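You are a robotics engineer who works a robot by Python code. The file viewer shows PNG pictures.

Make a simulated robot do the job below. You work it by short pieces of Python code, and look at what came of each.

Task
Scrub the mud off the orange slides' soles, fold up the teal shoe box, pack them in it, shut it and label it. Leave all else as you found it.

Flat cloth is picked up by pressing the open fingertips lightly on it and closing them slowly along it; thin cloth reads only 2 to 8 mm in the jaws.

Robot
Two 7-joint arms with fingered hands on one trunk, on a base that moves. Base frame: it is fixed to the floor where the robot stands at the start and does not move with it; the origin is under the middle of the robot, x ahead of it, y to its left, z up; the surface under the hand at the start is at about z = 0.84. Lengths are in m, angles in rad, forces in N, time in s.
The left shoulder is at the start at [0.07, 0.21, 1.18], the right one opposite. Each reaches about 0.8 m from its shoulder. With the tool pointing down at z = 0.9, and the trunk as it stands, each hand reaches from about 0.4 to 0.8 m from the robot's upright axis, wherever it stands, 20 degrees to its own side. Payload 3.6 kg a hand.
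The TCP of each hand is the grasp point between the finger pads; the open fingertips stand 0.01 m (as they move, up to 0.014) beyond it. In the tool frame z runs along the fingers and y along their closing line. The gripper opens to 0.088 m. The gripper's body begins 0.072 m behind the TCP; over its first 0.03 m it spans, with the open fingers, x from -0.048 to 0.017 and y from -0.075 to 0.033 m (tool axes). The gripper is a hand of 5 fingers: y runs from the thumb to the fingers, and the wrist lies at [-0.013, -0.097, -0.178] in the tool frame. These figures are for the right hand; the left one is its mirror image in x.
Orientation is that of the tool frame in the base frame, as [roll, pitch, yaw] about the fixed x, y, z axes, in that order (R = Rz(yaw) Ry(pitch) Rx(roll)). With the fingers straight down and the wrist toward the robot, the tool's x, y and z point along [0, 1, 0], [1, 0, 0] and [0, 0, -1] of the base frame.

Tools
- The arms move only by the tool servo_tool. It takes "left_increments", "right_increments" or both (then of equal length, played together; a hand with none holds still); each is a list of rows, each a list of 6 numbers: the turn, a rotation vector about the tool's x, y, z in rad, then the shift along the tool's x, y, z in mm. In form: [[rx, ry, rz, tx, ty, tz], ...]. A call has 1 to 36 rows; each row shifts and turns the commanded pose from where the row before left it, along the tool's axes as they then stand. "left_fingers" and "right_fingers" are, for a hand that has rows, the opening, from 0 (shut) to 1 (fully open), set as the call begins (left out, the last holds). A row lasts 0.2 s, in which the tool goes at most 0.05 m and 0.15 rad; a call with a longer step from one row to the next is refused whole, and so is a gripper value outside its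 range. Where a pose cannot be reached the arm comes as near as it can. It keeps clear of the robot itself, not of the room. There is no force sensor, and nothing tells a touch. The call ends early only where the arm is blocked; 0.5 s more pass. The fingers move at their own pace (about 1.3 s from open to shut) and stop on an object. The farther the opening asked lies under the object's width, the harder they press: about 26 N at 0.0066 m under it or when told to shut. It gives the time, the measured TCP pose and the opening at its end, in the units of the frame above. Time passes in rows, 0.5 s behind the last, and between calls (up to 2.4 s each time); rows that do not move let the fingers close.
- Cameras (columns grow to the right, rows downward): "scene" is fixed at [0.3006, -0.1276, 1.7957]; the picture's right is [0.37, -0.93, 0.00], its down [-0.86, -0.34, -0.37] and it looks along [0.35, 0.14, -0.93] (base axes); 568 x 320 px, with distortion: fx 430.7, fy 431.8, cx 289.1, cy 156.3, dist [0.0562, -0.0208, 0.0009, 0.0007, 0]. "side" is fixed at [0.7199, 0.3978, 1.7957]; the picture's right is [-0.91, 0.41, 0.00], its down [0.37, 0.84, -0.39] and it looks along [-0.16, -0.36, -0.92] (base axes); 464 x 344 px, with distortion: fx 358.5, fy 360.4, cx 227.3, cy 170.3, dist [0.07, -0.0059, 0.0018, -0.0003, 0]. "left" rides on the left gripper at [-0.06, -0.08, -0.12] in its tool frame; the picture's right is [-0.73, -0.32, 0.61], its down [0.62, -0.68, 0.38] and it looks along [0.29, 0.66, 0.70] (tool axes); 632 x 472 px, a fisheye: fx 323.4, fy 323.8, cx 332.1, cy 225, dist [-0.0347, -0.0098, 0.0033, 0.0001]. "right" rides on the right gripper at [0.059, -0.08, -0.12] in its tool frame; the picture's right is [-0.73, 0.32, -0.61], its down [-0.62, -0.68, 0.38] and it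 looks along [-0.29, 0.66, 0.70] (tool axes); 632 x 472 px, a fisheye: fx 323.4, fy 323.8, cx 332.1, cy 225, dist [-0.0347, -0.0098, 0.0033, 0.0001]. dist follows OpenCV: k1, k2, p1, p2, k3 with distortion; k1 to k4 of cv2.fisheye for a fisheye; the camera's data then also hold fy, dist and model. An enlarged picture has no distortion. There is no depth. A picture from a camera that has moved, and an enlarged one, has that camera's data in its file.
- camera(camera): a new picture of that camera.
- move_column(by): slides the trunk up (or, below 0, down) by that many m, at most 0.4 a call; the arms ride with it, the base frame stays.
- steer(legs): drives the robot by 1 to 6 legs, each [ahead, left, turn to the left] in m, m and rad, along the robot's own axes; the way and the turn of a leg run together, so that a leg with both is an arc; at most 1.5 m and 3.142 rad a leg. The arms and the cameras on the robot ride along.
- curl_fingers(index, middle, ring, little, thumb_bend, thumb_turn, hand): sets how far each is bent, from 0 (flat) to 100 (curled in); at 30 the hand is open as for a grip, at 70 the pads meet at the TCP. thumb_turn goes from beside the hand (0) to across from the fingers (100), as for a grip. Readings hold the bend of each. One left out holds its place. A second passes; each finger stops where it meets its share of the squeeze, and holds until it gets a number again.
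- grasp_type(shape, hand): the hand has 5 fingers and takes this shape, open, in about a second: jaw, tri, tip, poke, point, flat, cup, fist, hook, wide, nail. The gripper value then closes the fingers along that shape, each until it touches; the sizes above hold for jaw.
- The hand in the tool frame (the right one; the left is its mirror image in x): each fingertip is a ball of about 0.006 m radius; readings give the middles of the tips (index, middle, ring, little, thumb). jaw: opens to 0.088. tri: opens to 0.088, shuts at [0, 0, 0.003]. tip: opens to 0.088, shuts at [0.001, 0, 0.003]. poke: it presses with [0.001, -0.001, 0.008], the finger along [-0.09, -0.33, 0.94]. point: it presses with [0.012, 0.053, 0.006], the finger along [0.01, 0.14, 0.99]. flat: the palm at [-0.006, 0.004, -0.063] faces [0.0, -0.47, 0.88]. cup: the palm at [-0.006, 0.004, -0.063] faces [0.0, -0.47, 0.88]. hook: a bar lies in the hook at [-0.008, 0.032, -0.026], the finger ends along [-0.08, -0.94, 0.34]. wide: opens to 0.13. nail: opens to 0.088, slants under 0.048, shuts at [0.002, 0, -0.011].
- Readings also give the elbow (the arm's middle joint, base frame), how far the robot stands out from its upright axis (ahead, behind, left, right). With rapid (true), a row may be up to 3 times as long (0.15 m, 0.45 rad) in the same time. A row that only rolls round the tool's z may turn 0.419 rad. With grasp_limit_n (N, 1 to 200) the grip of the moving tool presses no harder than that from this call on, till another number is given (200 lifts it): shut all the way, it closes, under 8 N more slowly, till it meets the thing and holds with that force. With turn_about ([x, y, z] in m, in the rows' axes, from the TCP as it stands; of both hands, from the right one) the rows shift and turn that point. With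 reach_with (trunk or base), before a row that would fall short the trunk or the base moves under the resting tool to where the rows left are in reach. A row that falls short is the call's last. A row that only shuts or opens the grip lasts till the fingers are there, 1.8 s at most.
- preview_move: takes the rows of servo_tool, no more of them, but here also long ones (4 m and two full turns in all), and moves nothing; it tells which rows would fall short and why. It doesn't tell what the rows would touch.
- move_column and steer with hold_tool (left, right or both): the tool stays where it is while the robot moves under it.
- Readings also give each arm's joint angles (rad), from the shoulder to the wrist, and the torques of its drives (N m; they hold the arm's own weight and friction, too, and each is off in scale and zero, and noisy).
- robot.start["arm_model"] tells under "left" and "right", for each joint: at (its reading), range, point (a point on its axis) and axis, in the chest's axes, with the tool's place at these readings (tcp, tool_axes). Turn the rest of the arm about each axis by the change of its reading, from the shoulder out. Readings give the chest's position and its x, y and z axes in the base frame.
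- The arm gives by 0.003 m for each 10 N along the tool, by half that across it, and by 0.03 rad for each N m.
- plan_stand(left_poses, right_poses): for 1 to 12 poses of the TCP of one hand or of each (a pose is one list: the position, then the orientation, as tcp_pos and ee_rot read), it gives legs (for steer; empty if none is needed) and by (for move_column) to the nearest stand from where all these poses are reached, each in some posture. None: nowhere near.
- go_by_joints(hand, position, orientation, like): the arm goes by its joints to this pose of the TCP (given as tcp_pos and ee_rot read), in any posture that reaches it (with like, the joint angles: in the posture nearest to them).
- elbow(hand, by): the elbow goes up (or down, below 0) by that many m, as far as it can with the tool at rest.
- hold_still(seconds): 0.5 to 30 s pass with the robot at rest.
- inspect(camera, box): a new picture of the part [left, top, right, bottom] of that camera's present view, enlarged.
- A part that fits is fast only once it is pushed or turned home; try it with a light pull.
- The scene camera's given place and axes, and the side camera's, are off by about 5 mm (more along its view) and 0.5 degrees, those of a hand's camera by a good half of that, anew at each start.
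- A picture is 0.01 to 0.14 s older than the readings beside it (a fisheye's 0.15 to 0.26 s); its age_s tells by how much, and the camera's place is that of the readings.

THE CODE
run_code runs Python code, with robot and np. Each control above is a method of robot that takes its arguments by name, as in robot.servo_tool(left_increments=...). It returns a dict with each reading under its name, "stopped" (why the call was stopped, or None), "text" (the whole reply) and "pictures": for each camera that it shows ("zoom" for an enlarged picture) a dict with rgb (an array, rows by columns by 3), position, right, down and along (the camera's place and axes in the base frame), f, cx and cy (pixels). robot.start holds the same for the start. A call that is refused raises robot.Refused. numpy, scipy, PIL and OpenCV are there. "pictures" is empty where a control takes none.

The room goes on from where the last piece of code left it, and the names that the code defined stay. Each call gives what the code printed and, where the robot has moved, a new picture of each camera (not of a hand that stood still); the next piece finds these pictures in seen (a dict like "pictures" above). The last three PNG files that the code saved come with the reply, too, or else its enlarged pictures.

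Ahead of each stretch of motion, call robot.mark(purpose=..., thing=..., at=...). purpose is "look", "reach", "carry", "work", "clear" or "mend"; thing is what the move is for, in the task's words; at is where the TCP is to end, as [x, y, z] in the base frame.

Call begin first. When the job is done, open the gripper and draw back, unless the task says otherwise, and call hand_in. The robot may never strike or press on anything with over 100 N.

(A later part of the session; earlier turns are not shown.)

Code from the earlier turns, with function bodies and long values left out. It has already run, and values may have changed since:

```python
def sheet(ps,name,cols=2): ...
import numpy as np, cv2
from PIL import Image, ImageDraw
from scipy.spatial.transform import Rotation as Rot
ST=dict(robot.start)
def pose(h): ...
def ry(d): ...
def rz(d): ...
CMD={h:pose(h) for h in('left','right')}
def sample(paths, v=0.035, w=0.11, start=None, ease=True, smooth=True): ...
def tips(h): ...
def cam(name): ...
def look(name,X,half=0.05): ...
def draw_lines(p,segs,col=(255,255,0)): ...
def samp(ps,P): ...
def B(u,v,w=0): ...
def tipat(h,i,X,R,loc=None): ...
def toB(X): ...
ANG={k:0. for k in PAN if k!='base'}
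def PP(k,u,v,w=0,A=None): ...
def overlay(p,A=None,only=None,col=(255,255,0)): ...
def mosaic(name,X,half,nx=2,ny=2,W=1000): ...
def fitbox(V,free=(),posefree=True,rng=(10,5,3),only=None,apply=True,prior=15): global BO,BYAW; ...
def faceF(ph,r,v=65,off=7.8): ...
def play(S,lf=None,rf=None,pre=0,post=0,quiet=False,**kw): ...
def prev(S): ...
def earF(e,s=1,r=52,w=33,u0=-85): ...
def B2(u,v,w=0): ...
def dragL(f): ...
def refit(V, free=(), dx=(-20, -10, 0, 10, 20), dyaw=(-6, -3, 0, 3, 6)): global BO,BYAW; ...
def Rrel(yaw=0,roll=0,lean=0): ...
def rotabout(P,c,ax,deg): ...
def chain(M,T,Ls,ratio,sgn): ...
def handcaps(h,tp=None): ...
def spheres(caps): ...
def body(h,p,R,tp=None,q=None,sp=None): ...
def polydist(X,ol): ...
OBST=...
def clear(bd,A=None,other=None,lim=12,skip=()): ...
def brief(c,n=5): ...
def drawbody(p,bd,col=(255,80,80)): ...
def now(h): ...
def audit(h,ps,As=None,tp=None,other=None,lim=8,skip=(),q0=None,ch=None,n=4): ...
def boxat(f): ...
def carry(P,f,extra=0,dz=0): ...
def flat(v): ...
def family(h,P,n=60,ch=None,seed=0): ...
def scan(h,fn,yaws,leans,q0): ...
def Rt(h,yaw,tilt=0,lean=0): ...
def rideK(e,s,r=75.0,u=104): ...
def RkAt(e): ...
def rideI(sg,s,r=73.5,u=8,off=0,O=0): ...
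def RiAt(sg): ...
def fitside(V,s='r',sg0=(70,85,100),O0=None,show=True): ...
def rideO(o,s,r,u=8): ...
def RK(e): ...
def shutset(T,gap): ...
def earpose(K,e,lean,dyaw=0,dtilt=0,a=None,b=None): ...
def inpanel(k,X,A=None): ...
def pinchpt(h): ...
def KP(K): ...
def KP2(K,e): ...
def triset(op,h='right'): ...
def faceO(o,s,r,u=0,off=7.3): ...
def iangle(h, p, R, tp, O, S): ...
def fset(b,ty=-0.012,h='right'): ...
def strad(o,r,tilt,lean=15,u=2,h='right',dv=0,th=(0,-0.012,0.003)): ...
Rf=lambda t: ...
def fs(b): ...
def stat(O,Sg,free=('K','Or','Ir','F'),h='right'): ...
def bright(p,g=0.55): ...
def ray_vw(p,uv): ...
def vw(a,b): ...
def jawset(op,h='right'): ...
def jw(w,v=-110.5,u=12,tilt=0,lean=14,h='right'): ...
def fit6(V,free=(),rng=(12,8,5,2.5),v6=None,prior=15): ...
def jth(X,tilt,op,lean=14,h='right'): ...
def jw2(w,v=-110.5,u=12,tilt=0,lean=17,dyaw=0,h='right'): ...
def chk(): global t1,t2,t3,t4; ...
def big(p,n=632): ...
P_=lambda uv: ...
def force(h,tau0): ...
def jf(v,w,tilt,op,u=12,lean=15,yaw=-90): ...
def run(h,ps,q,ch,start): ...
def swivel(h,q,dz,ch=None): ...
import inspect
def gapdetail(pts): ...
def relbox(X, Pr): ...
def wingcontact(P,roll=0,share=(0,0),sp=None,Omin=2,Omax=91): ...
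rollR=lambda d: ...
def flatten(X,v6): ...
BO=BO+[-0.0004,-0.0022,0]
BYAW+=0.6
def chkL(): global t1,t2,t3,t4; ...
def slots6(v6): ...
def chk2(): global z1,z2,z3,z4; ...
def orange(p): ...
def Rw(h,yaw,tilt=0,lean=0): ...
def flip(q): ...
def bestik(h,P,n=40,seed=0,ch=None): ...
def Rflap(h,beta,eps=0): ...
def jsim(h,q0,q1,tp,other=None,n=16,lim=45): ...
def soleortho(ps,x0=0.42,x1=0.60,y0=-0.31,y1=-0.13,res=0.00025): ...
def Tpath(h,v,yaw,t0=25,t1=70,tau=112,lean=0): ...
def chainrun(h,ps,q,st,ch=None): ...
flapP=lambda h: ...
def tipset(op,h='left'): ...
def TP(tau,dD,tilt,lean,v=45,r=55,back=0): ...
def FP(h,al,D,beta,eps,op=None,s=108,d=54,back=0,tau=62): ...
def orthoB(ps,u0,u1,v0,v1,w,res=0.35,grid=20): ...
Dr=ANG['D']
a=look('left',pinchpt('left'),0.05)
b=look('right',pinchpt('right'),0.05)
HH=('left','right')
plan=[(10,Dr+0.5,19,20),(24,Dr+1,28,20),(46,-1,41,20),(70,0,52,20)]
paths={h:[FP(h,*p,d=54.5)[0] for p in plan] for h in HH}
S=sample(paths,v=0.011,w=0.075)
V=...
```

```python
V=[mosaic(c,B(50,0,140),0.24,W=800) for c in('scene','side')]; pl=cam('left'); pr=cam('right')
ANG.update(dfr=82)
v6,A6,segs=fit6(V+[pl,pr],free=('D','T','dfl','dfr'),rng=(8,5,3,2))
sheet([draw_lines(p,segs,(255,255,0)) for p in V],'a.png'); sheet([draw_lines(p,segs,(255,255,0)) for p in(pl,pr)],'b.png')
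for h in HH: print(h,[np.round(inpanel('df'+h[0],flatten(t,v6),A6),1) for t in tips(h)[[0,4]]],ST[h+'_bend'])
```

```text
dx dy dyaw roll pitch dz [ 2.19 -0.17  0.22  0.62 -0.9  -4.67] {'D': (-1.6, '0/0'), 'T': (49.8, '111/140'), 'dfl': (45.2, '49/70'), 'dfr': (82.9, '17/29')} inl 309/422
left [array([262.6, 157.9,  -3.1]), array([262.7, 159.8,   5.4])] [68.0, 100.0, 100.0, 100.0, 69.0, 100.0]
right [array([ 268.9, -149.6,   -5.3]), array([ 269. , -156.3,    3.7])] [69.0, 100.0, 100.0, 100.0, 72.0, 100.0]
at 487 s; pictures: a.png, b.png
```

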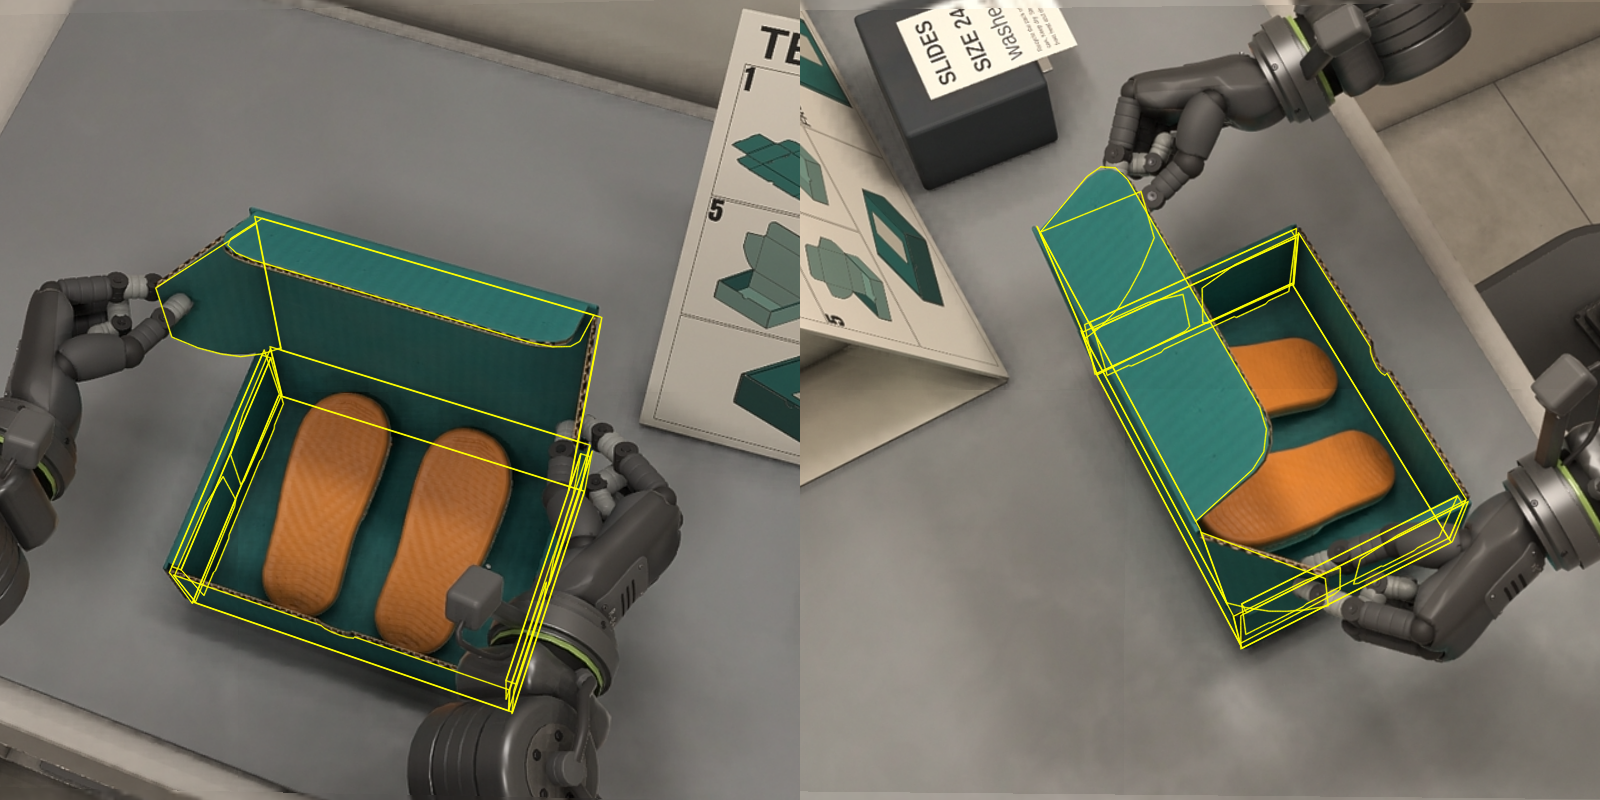

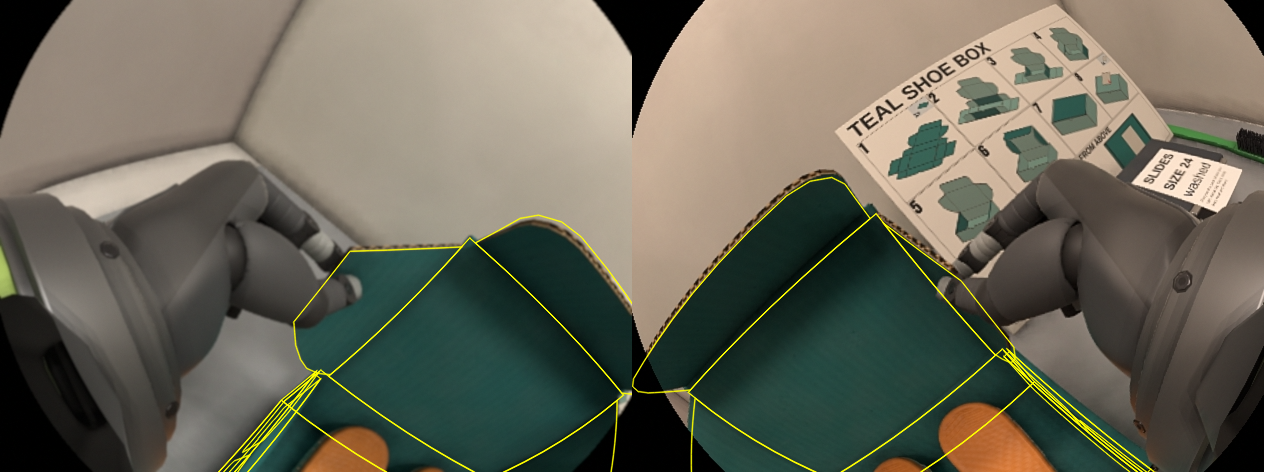

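```python
ANG.update(dfl=50.5,dfr=81.3,D=-2.1,T=52.5)
def arc(h,al,D=None,s=105,d=56.5,n=-1.3):
    sg=-1 if h=='right' else 1; return PP('df'+h[0],155+s,sg*(102.4+d),n,A={'dfl':al,'dfr':al,'D':ANG['D'] if D is None else D})
PL0=CMD['left']; X0=PL0[0]+PL0[1]@[0,0,0.003]
Lp=[]
for al,be in((62,52),(74,56),(86,60)):
    R=Rflap('left',be,20); Lp.append((X0+arc('left',al)-arc('left',50.5)-R@[0,0,0.003],R))
S=sample({'left':Lp},v=0.009,w=0.06)
audit('left',Lp,As=[{'dfl':a} for a in(62,74,86)],other=now('right'),lim=30,skip=('dfl',))
if prev(S):
    robot.mark(purpose='work',thing='teal shoe box: fold the side flaps of the lid',at=[float(a) for a in Lp[-1][0]])
    play(S)
    ANG.update(dfl=84)
    V=[mosaic(c,B(50,0,140),0.24,W=800) for c in('scene','side')]; pl=cam('left'); pr=cam('right')
    fitbox(V+[pl,pr],free=('D','dfl','dfr'),rng=(8,5,2.5),prior=10); print(BO,BYAW)
    sheet([overlay(p) for p in V],'a.png'); sheet([overlay(pl),overlay(pr)],'b.png')
    for h in HH: print(h,np.round(inpanel('df'+h[0],tips(h)[0]),1),np.round(inpanel('df'+h[0],tips(h)[4]),1))
```

```text
0 [ 45. 127. 187.] e0.000 m0.37 [-0.3 -0.9  2.3] 
1 [ 40. 116. 188.] e0.000 m0.35 [-0.3 -0.9  2.1] 
2 [ 37. 104. 188.] e0.000 m0.35 [-0.4 -0.9  2. ] 
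5 rows; every row is in reach
left tcp [0.5827 0.1673 1.0403] off mm [-0.2  3.9 -2.5] rot [-0.006  0.001  0.009] open 0.0 q [ 0.39  0.72 -0.92  2.17 -0.44 -1.22  2.62] elbow [0.1933, 0.3741, 1.0581] gap 0.10
fit shift [ 2.    0.78 -0.16] {'D': (-1.0, '0/0'), 'dfl': (88.3, '51/73'), 'dfr': (81.3, '20/29')} inl 276/450
[0.5539 0.0582 0.8548] 3.3131921403600306
left [262.5 157.6  -4.6] [262.4 161.7   4.8]
right [ 264.  -151.5   -6.1] [ 263.6 -156.4    2.5]
at 489 s; pictures: scene, left, side, a.png, b.png
```

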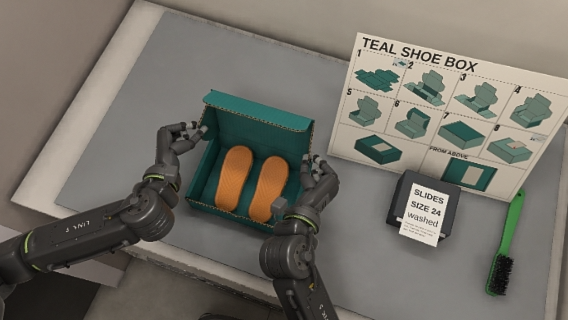

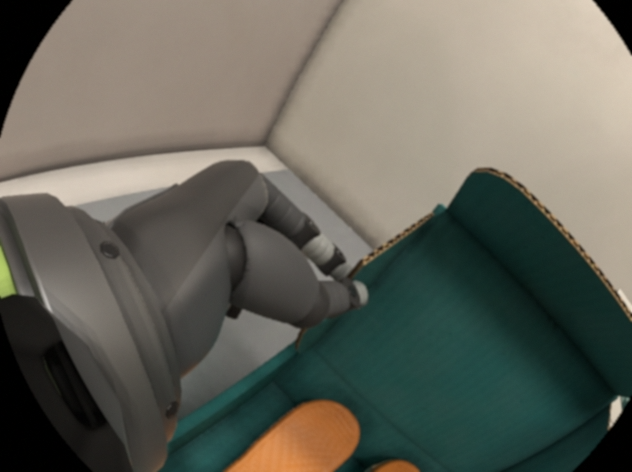

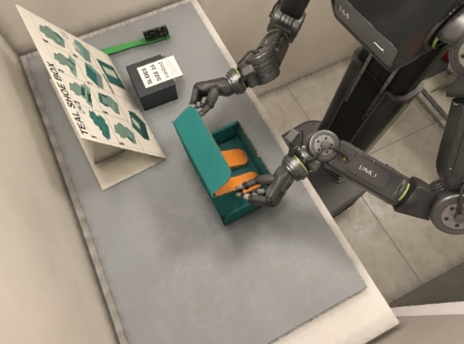

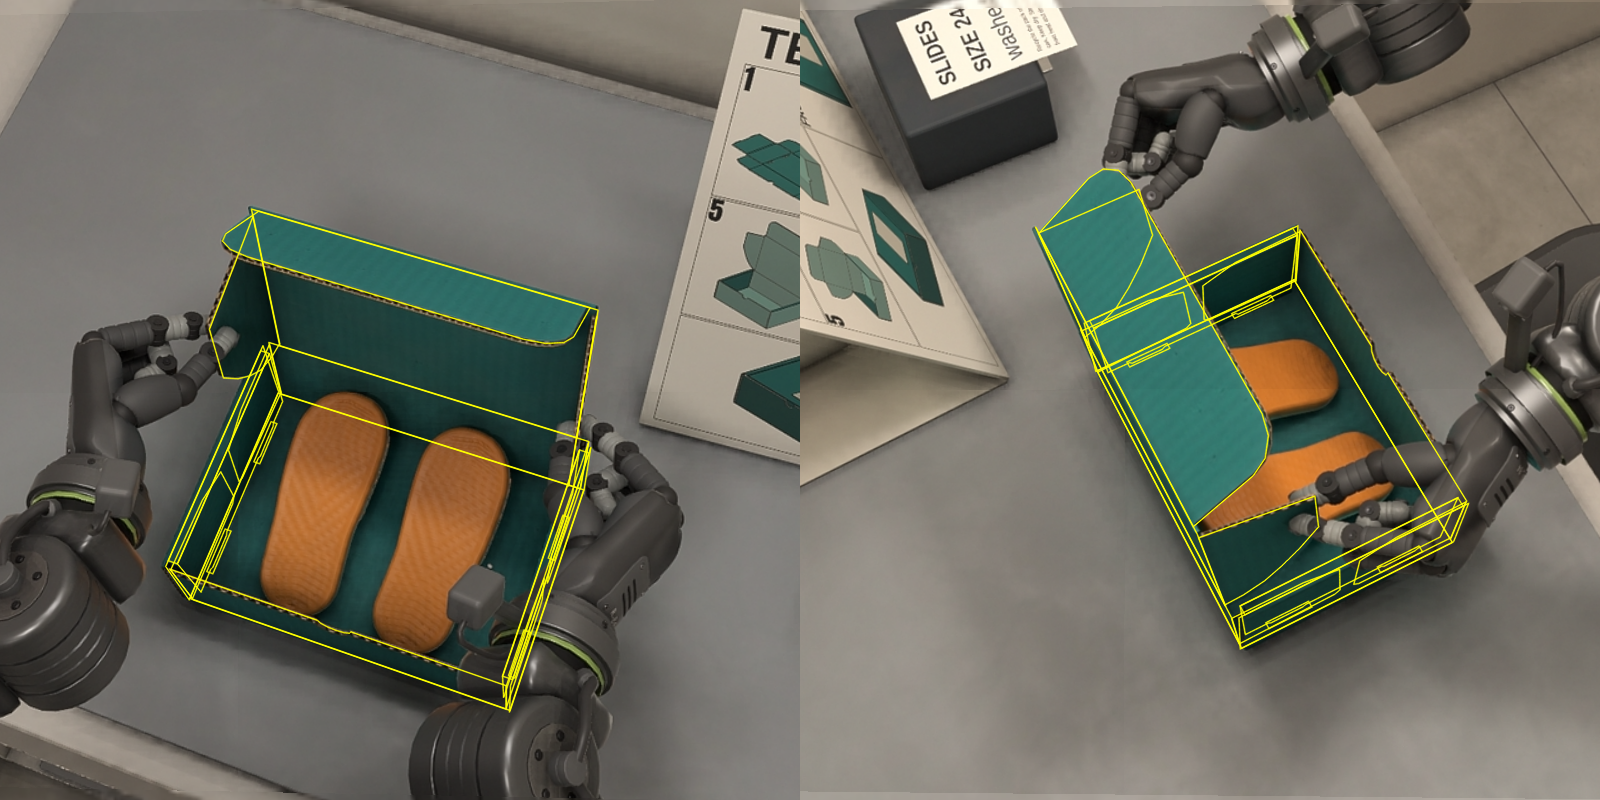

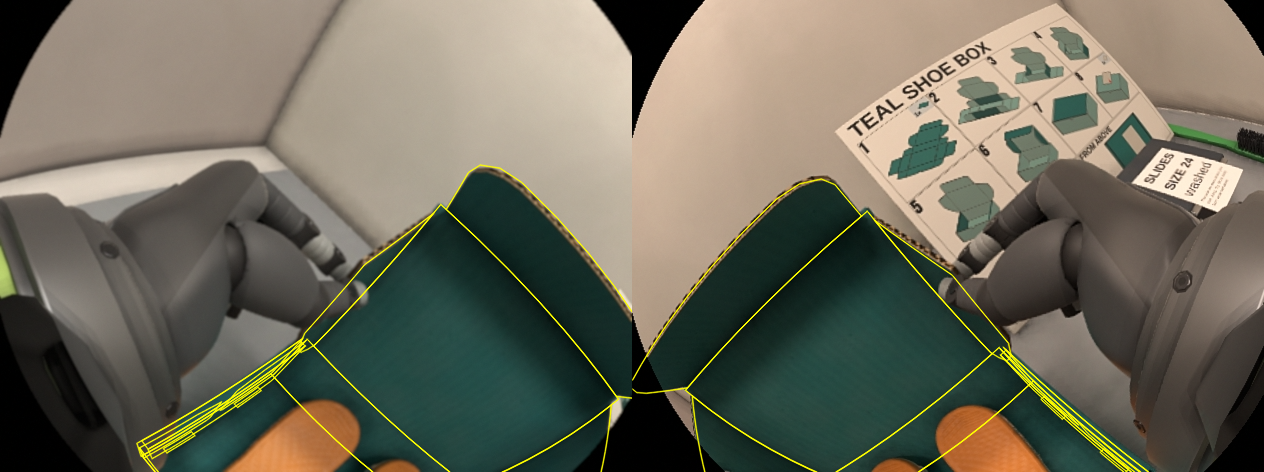

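```python
SD={'left':(107.5,54.5),'right':(109,50)}
def PU(h,al,D,beta,eps,op=0.3,n=-7.2):
    R=Rflap(h,beta,eps); return tipat(h,0,arc(h,al,D,*SD[h],n=n),R,tipset(op,h)[0])
paths={'left':[PU('left',97,-1,57,20),PU('left',111,1,52,20)],'right':[PU('right',91,-1,52,20),PU('right',111,1,52,20)]}
S=sample(paths,v=0.008,w=0.05)
print([np.round((paths[h][0][0]-CMD[h][0])*1000) for h in HH])
if prev(S):
    robot.mark(purpose='work',thing='teal shoe box: fold the side flaps of the lid',at=[float(a) for a in paths['right'][-1][0]])
    play(S,lf=0.3,rf=0.3)
    ANG.update(dfl=106,dfr=106,D=1)
    def lidfit(free=('D','dfl','dfr'),rng=(8,5,2.5),c=(40,0,130)):
        global V,pl,pr
        V=[mosaic(c_,B(*c),0.21,W=800) for c_ in('scene','side')]; pl=cam('left'); pr=cam('right')
        fitbox(V+[pl,pr],free=free,rng=rng,prior=10); print(BO,BYAW)
        sheet([overlay(p) for p in V],'a.png'); sheet([overlay(pl),overlay(pr)],'b.png')
    lidfit()
    for h in HH: print(h,np.round(inpanel('df'+h[0],tips(h)[0]),1),np.round(inpanel('df'+h[0],tips(h)[4]),1),ST[h+'_fingertips'][0])
```

```text
[array([ -9., -16.,  -1.]), array([-13.,  17.,   2.])]
6 rows; every row is in reach
left tcp [0.571  0.1362 1.0382] off mm [ 0.1  1.3 -2.1] rot [-0.008 -0.006  0.005] open 0.032 q [ 0.33  0.72 -0.89  2.2  -0.43 -1.08  2.55] elbow [0.1816, 0.3719, 1.052] gap 0.10
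right tcp [ 0.5836 -0.0164  1.0418] off mm [-0.7  0.7  0.4] rot [-0.001  0.001 -0.   ] open 0.0336 q [ 0.08  0.18 -0.7   2.14 -0.75 -1.18  2.2 ] elbow [0.2293, -0.2724, 0.9758] gap 0.14
fit shift [-4.48  3.52  0.28] {'D': (0.2, '0/0'), 'dfl': (113.3, '36/90'), 'dfr': (108.2, '30/75')} inl 238/507
[0.5494 0.0617 0.8548] 3.5943328539671633
left [259.2 151.5  -7.9] [257.7 190.   13.2] [0.0005, 0.024, 0.0031]
right [ 263.2 -147.3   -8.8] [ 262.  -184.3   14.2] [-0.0001, 0.0236, 0.0036]
at 491 s; pictures: scene, right, left, side, a.png, b.png
```

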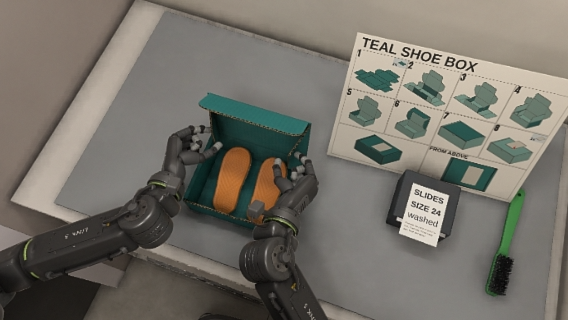

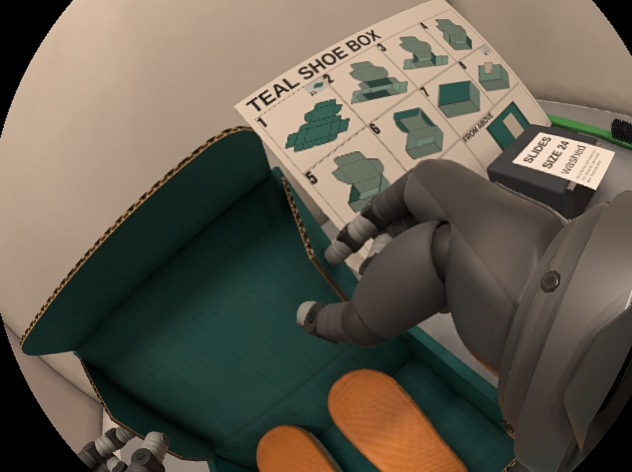

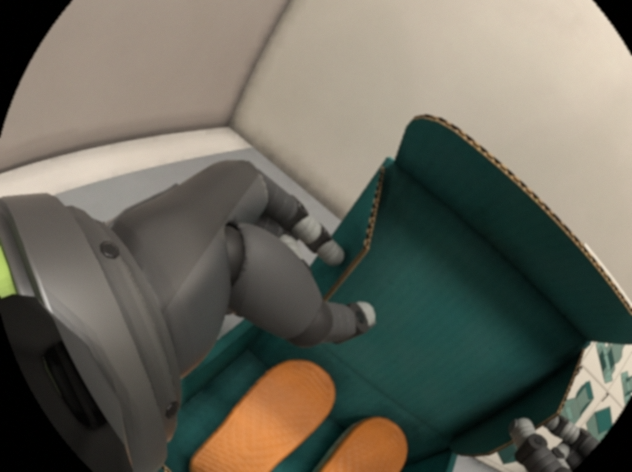

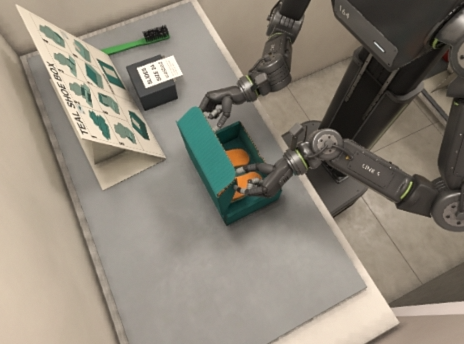

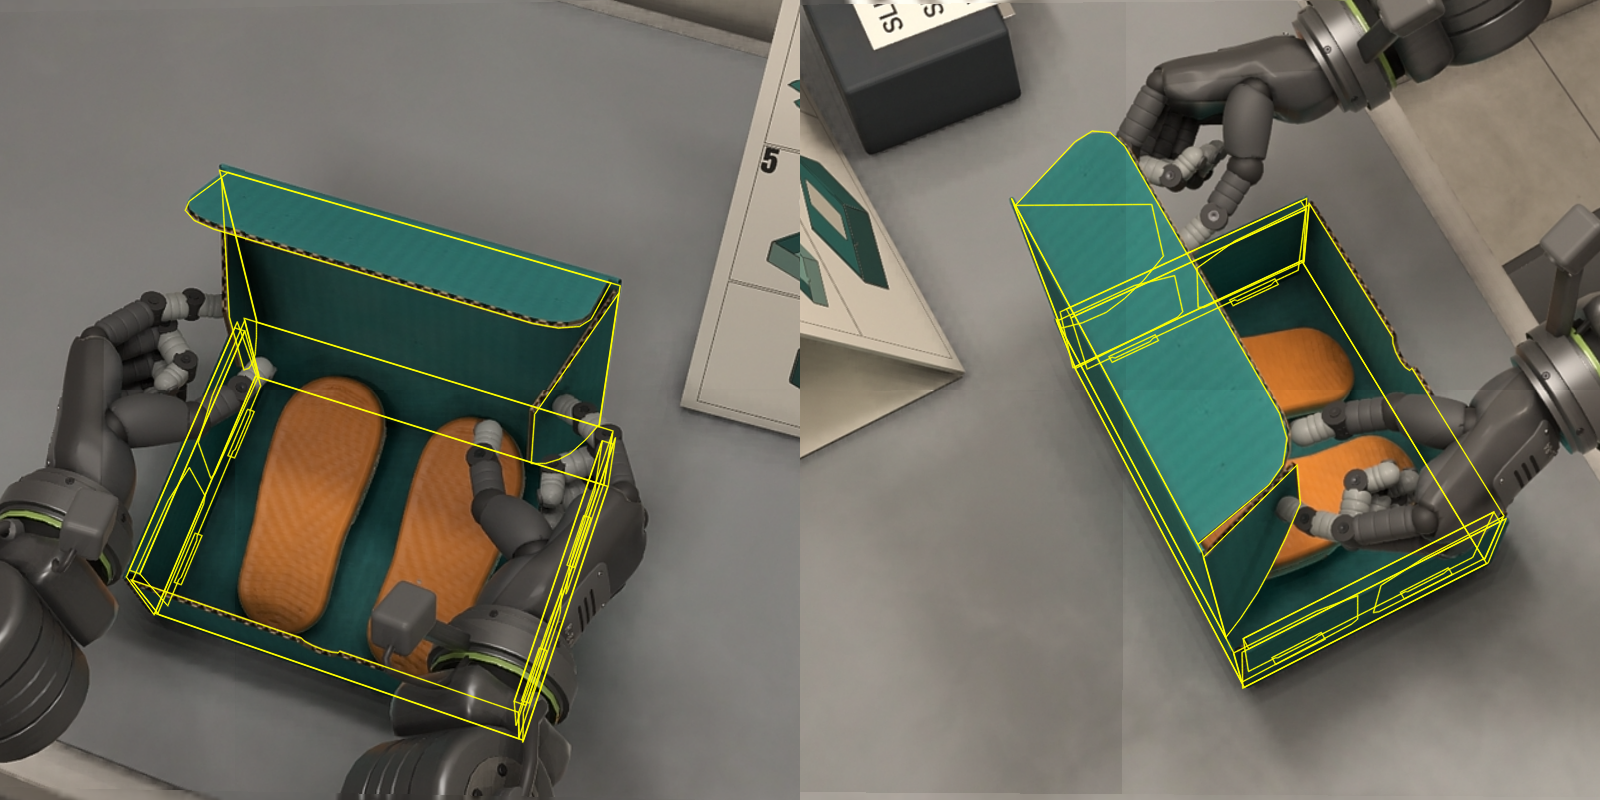

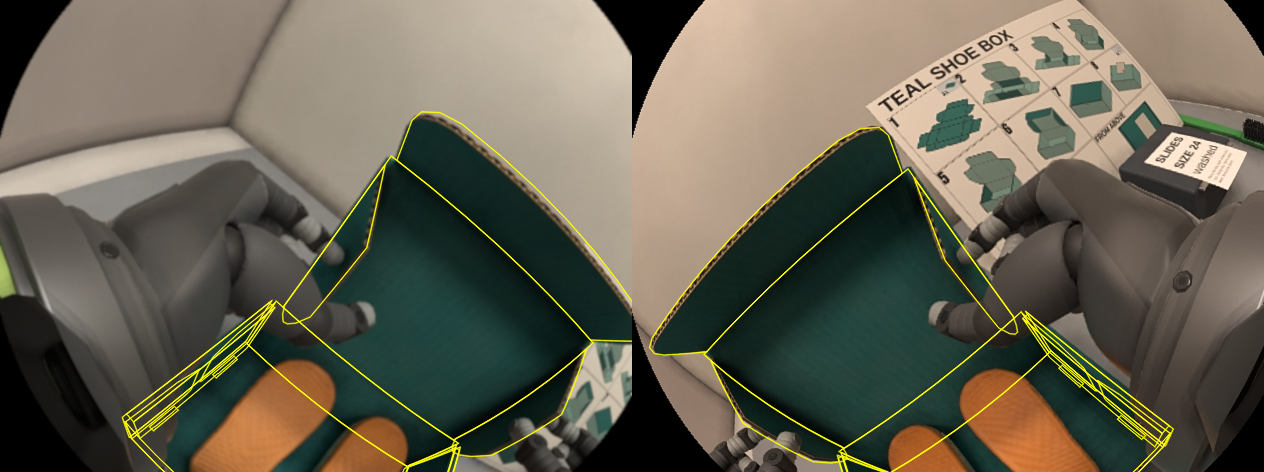

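```python
TPN={h:np.array(ST[h+'_fingertips']) for h in HH}
def hinge(): return PP('D',155,0,0)
axv=rz(BYAW)@[0,1,0]; Dn=ANG['D']
XI={h:CMD[h][0]+CMD[h][1]@TPN[h][0] for h in HH}
def LW(h,D,beta,eps,out=0):
    X=hinge()+Rot.from_rotvec(-axv*np.radians(D-Dn)).apply(XI[h]-hinge())+axv*(1 if h=='left' else -1)*out/1000; R=Rflap(h,beta,eps); return (X-R@TPN[h][0],R)
plan=[(10,51,21,0),(22,49,23,1),(36,47,27,2),(50,45,32,3)]
paths={h:[LW(h,*p) for p in plan] for h in HH}
for h in HH:
    audit(h,paths[h],As=[{'D':p[0]} for p in plan],tp=TPN[h],lim=22,n=7)
S=sample(paths,v=0.012,w=0.06)
if prev(S):
    robot.mark(purpose='work',thing='teal shoe box: lower the lid, side flaps inside',at=[float(a) for a in paths['right'][-1][0]])
    play(S)
    ANG.update(D=48); lidfit(free=('K','D','T','dfl','dfr'),c=(0,0,90),rng=(12,8,5,2.5))
    for h in HH: print(h,np.round(inpanel('df'+h[0],tips(h)[0]),1))
```

```text
0 [  8.  72. 177.] e0.000 m0.28 [-0.4 -1.   2.3] index3/dfl:-2 index2/dfl:11.6 middle2/dfl:17.5 middle3/dfl:18 thumb3/dfl:18.7
1 [-12.  73. 162.] e0.000 m0.24 [-0.4 -0.9  2.1] index3/dfl:-1.1 index2/dfl:11.6 middle2/dfl:16.7 thumb3/dfl:17 middle3/dfl:17.2
2 [-31.  75. 141.] e0.000 m0.23 [-0.3 -0.9  1.9] index3/dfl:-0.2 index2/dfl:11.1 thumb3/dfl:14.2 middle2/dfl:15.1 middle3/dfl:15.6 thumb2/dfl:18.8
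3 [-44.  77. 115.] e0.000 m0.24 [-0.3 -0.9  1.8] index3/dfl:0.8 index2/dfl:10.5 thumb3/dfl:10.8 thumb0/T:12.9 middle2/dfl:14.2 middle3/dfl:14.7 palm/T:16
0 [ 11. -81. 179.] e0.000 m0.34 [-0.8 -1.   2. ] index3/dfr:1 thumb3/dfr:12.3 index2/dfr:14.8 middle2/dfr:16.7 middle3/dfr:17.2 thumb2/dfr:20.8
1 [ -9. -83. 165.] e0.000 m0.30 [-0.8 -1.   2. ] index3/dfr:1.9 thumb3/dfr:10.4 index2/dfr:15 middle2/dfr:16.6 middle3/dfr:17.1 thumb2/dfr:17.6
2 [-29. -84. 144.] e0.000 m0.28 [-0.7 -1.   1.9] index3/dfr:2.8 thumb3/dfr:7.4 index2/dfr:14.8 thumb2/dfr:15.3 middle2/dfr:16.9 middle3/dfr:17.4
3 [-43. -86. 119.] e0.000 m0.29 [-0.7 -1.   1.8] index3/dfr:3.8 thumb3/dfr:5.8 thumb0/T:13.2 index2/dfr:14.3 thumb2/dfr:16.4 middle2/dfr:16.5 middle3/dfr:17
10 rows; every row is in reach
left tcp [0.5027 0.1364 0.9665] off mm [ 2.2  1.1 -3.6] rot [-0.006 -0.005  0.006] open 0.0263 q [ 0.2   0.86 -0.97  2.27 -0.44 -1.05  2.49] elbow [0.138, 0.3964, 1.0659] gap 0.07
right tcp [ 0.5119 -0.0258  0.9729] off mm [-0.2  0.9 -0.9] rot [ 0.001 -0.001 -0.001] open 0.0288 q [-0.1   0.31 -0.77  2.23 -0.71 -1.18  2.12] elbow [0.181, -0.3197, 0.9776] gap 0.15
fit shift [-3.26  3.45  0.17] {'K': (102.4, '0/0'), 'D': (25.9, '0/0'), 'T': (54.3, '19/35'), 'dfl': (105.2, '9/11'), 'dfr': (108.8, '1/1')} inl 185/267
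[0.5462 0.0651 0.8548] 3.766322766429091
left [237.5 149.6   3.9]
right [ 244.1 -143.8  -11.6]
at 494 s; pictures: scene, right, left, side, a.png, b.png
```

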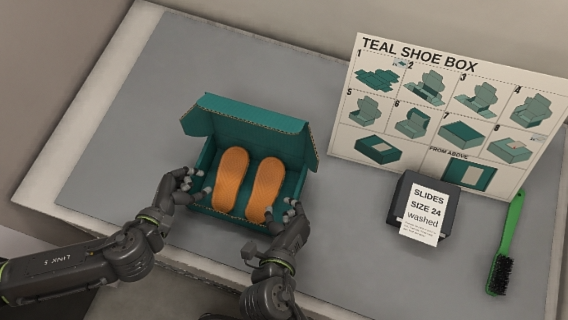

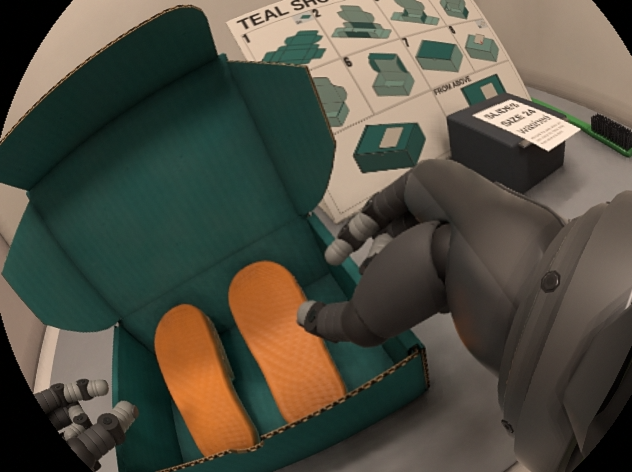

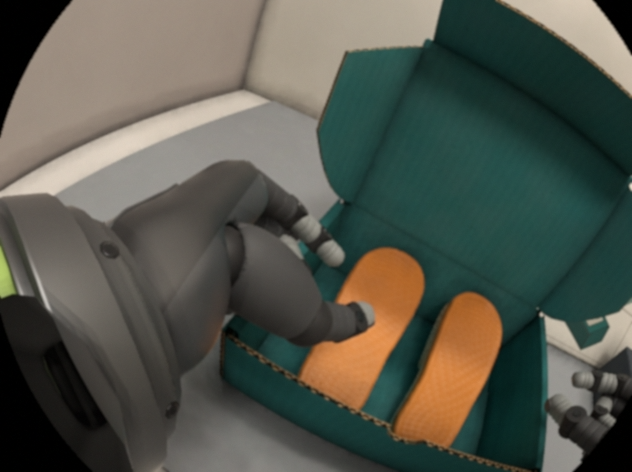

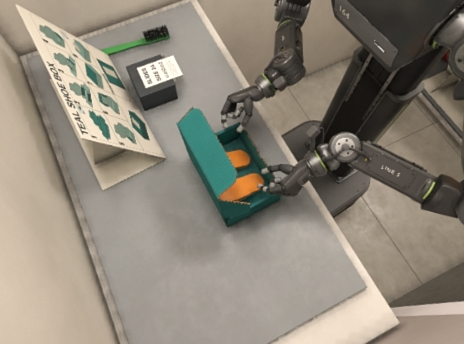

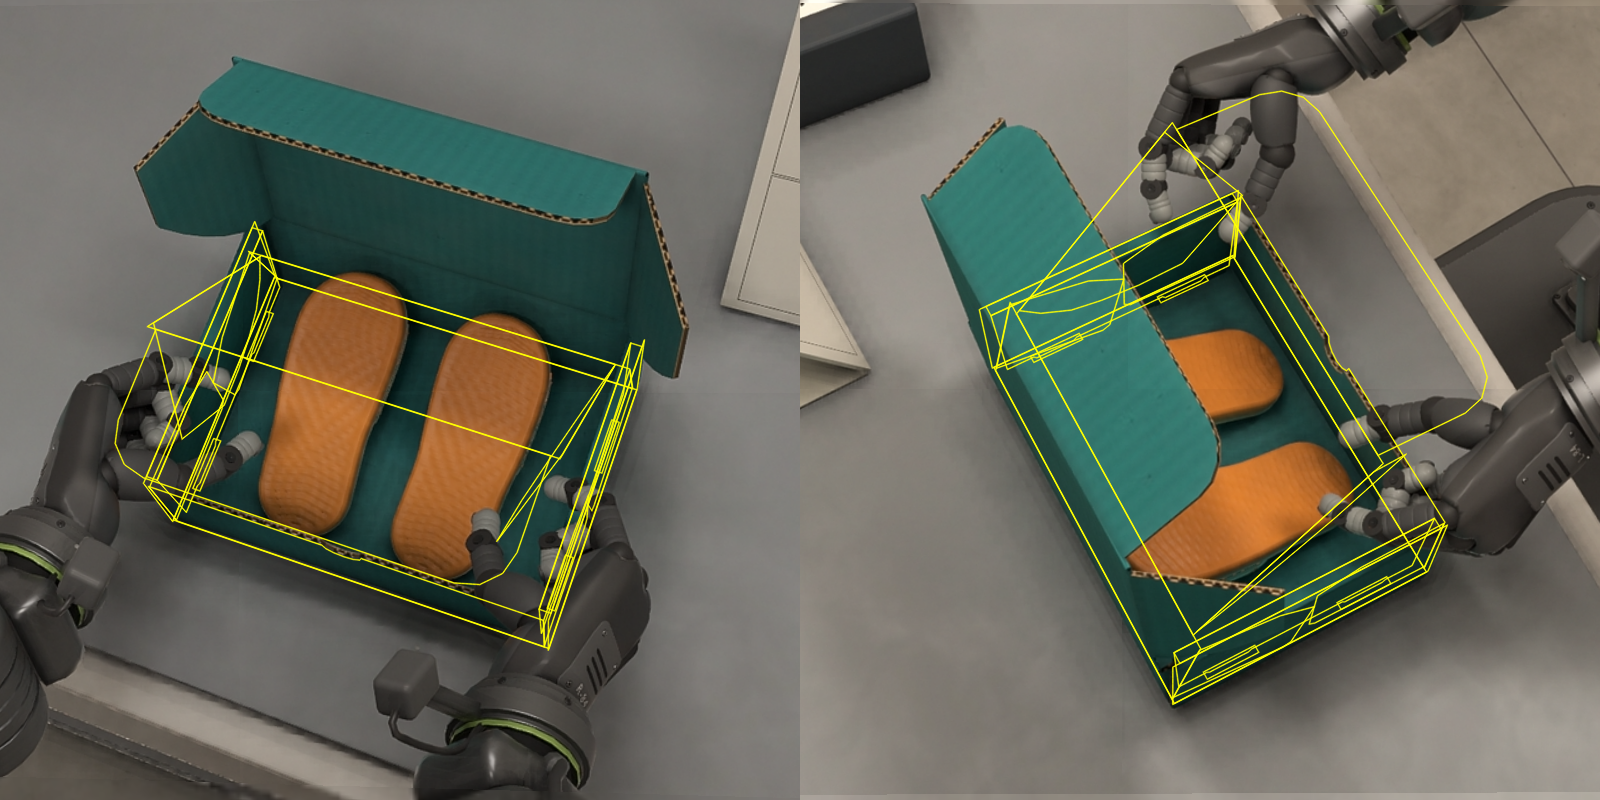

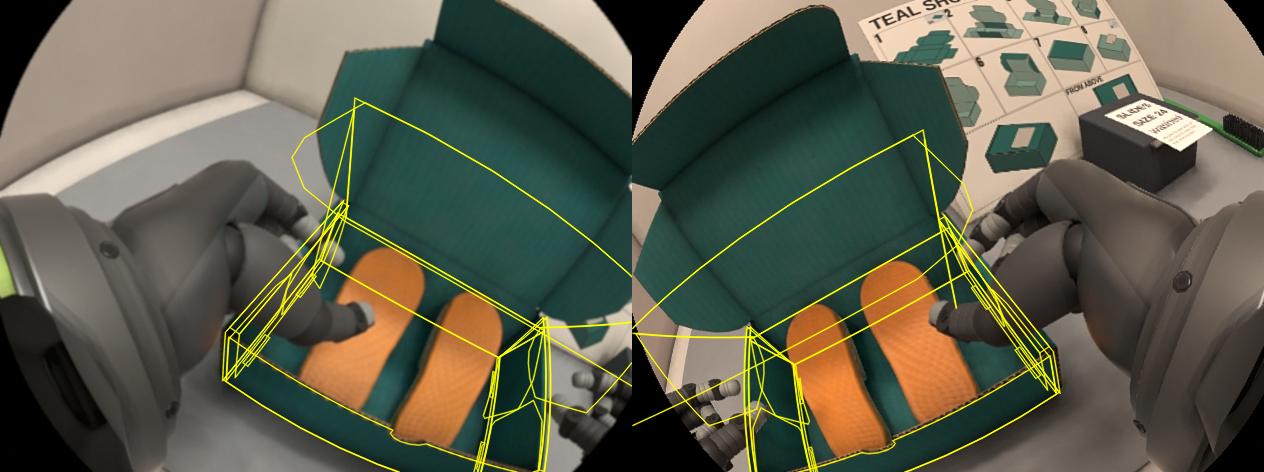

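```python
ANG.update(K=86.3,D=0,T=52,dfl=55,dfr=55)
lidfit(free=('K','D','T','dfl','dfr'),rng=(10,5,2.5),c=(30,0,120))
z1=look('left',B(80,103,80),0.025); z2=look('right',B(80,-103,80),0.025); sheet([bright(z1),bright(z2)],'c.png')
```

```text
fit shift [0.21 0.47 0.18] {'K': (84.2, '0/0'), 'D': (1.9, '0/0'), 'T': (54.0, '127/158'), 'dfl': (58.9, '68/107'), 'dfr': (57.7, '50/76')} inl 416/632
[0.5464 0.0656 0.8548] 3.945209293137571
at 494 s; pictures: a.png, b.png, c.png
```

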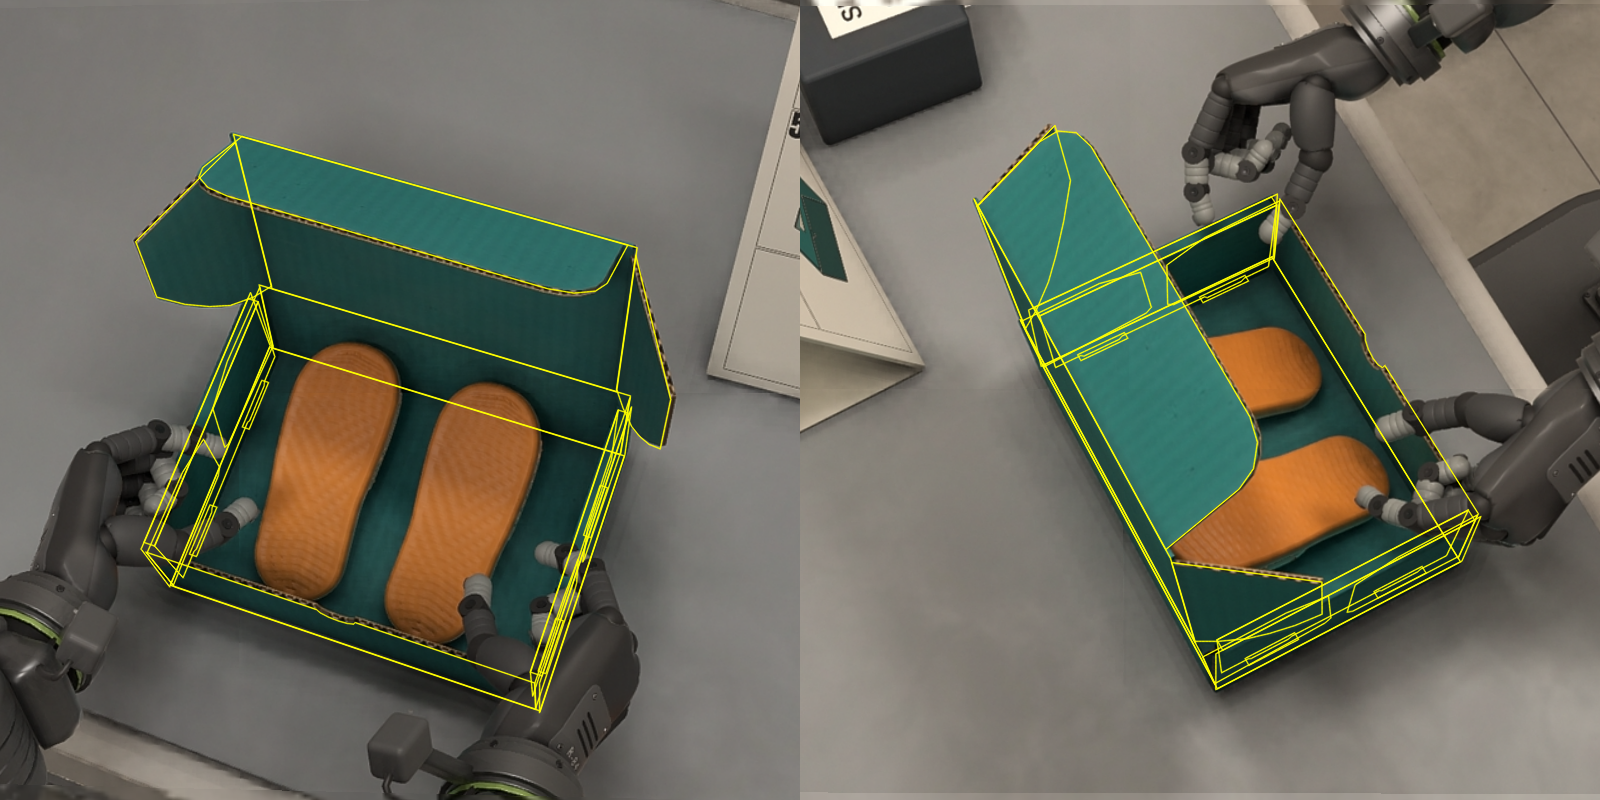

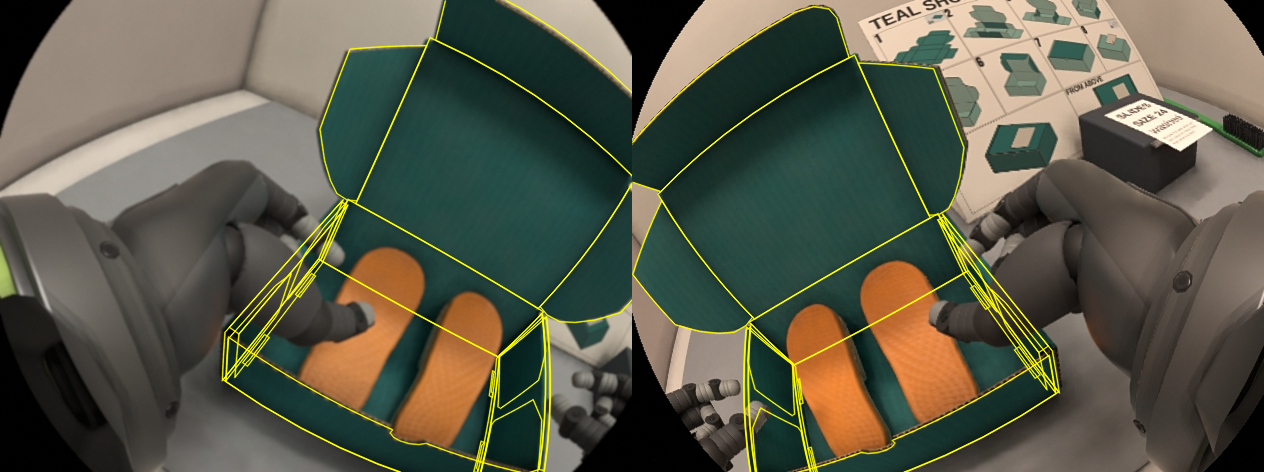

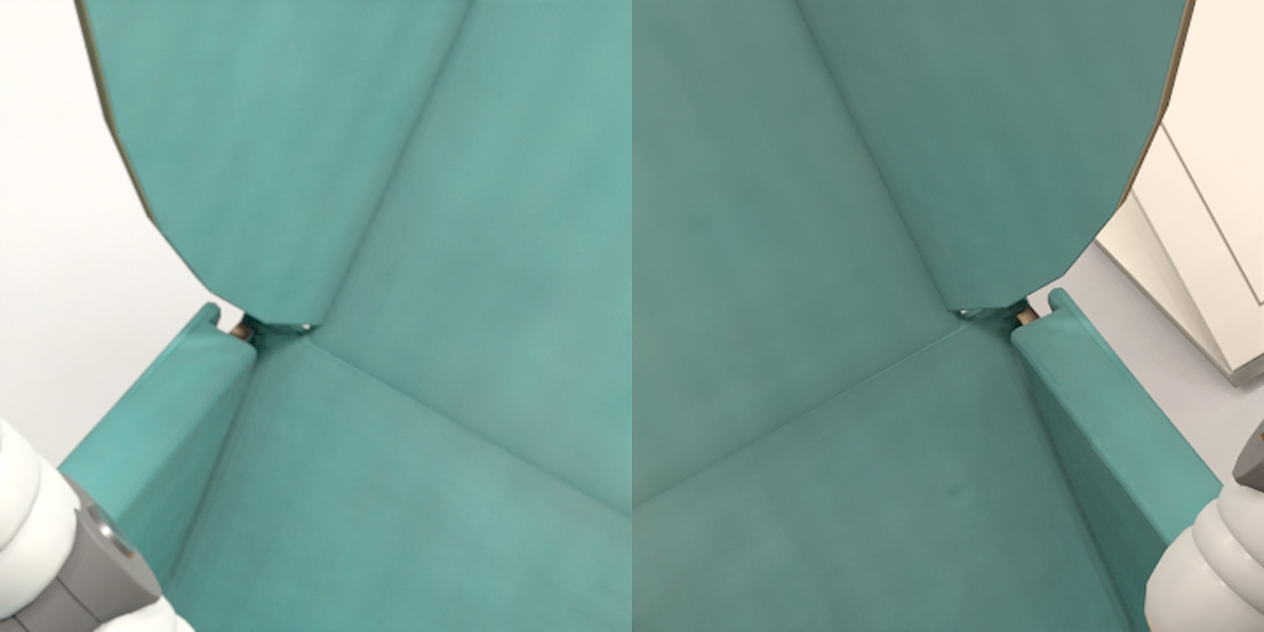

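```python
Dr=ANG['D']; AL={'left':ANG['dfl'],'right':ANG['dfr']}
def FQ(h,al,D,beta,eps,back=0,s=108,d=55):
    R=Rflap(h,beta,eps); return tipat(h,0,arc(h,al,D,s,d)-R[:,2]*back/1000+[0,0,0.002 if h=='left' else 0],R,[0,0,0.003])
paths={h:[(B(-10,(1 if h=='left' else -1)*128,170),Rflap(h,50,25)),FQ(h,AL[h],Dr,53,20,back=26),FQ(h,AL[h],Dr,54,20)] for h in HH}
S=sample(paths,v=[0.026,0.02,0.012])
for h in HH: audit(h,S[h],tp=tipset(0.45,h),lim=12,n=3)
if prev(S):
    robot.mark(purpose='mend',thing='teal shoe box: side flaps of the lid',at=[float(a) for a in paths['right'][-1][0]])
    play(S,lf=0.42,rf=0.42)
for h in HH: print(h,np.round(inpanel('df'+h[0],tips(h)[0]),1),np.round(inpanel('df'+h[0],tips(h)[4]),1))
a=look('left',pose('left')[0],0.05); b=look('right',pose('right')[0],0.05); sheet([overlay(a,only=('dfl',)),overlay(b,only=('dfr',))],'a.png')
```

```text
0 [-37.  84. 126.] e0.000 m0.22 [-0.4 -1.   2.3] 
1 [-28. 103. 144.] e0.000 m0.20 [-0.3 -0.9  2.1] 
2 [-18. 119. 160.] e0.000 m0.20 [-0.2 -0.9  2. ] 
3 [ -7. 131. 174.] e0.000 m0.21 [-0.1 -0.9  1.9] 
4 [  8. 142. 188.] e0.000 m0.23 [-0.1 -0.9  1.8] 
5 [ 23. 148. 197.] e0.000 m0.26 [-0.  -0.8  1.8] 
6 [ 34. 146. 197.] e0.000 m0.30 [-0.  -0.8  1.7] 
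7 [ 42. 139. 192.] e0.000 m0.33 [-0.1 -0.8  1.7] 
8 [ 45. 133. 188.] e0.000 m0.35 [-0.1 -0.8  1.7] middle2/dfl:11 middle3/dfl:11.5
0 [-37. -97. 129.] e0.000 m0.25 [-0.7 -1.1  1.9] 
1 [ -28. -109.  146.] e0.000 m0.22 [-0.7 -1.   1.9] 
2 [ -18. -121.  161.] e0.000 m0.20 [-0.6 -1.   1.8] 
3 [  -7. -131.  173.] e0.000 m0.20 [-0.6 -1.   1.8] 
4 [   9. -141.  186.] e0.000 m0.20 [-0.6 -1.   1.8] 
5 [  24. -148.  194.] e0.000 m0.23 [-0.6 -1.   1.8] 
6 [  35. -147.  194.] e0.000 m0.26 [-0.6 -0.9  1.9] 
7 [  43. -140.  190.] e0.000 m0.31 [-0.6 -0.9  1.9] 
8 [  46. -134.  186.] e0.000 m0.34 [-0.6 -0.9  1.9] middle2/dfr:10.8 middle3/dfr:11.3
9 rows; every row is in reach
left tcp [0.5833 0.2034 1.0415] off mm [ 0.8  1.6 -1.5] rot [-0.003 -0.002  0.003] open 0.036 q [ 0.31  0.87 -0.79  2.17 -0.34 -0.98  2.61] elbow [0.1652, 0.4035, 1.0838] gap 0.06
right tcp [ 0.6023 -0.0638  1.0408] off mm [0.4 1.1 0. ] rot [-0.     0.005 -0.002] open 0.0384 q [ 0.06  0.3  -0.6   2.18 -0.64 -1.14  2.22] elbow [0.2348, -0.3084, 0.9836] gap 0.14
left [264.7 156.1 -25.9] [262.7 160.4  22.3]
right [ 262.8 -154.9  -24.7] [ 261.2 -158.6   25.3]
at 497 s; pictures: scene, right, left, side, a.png
```

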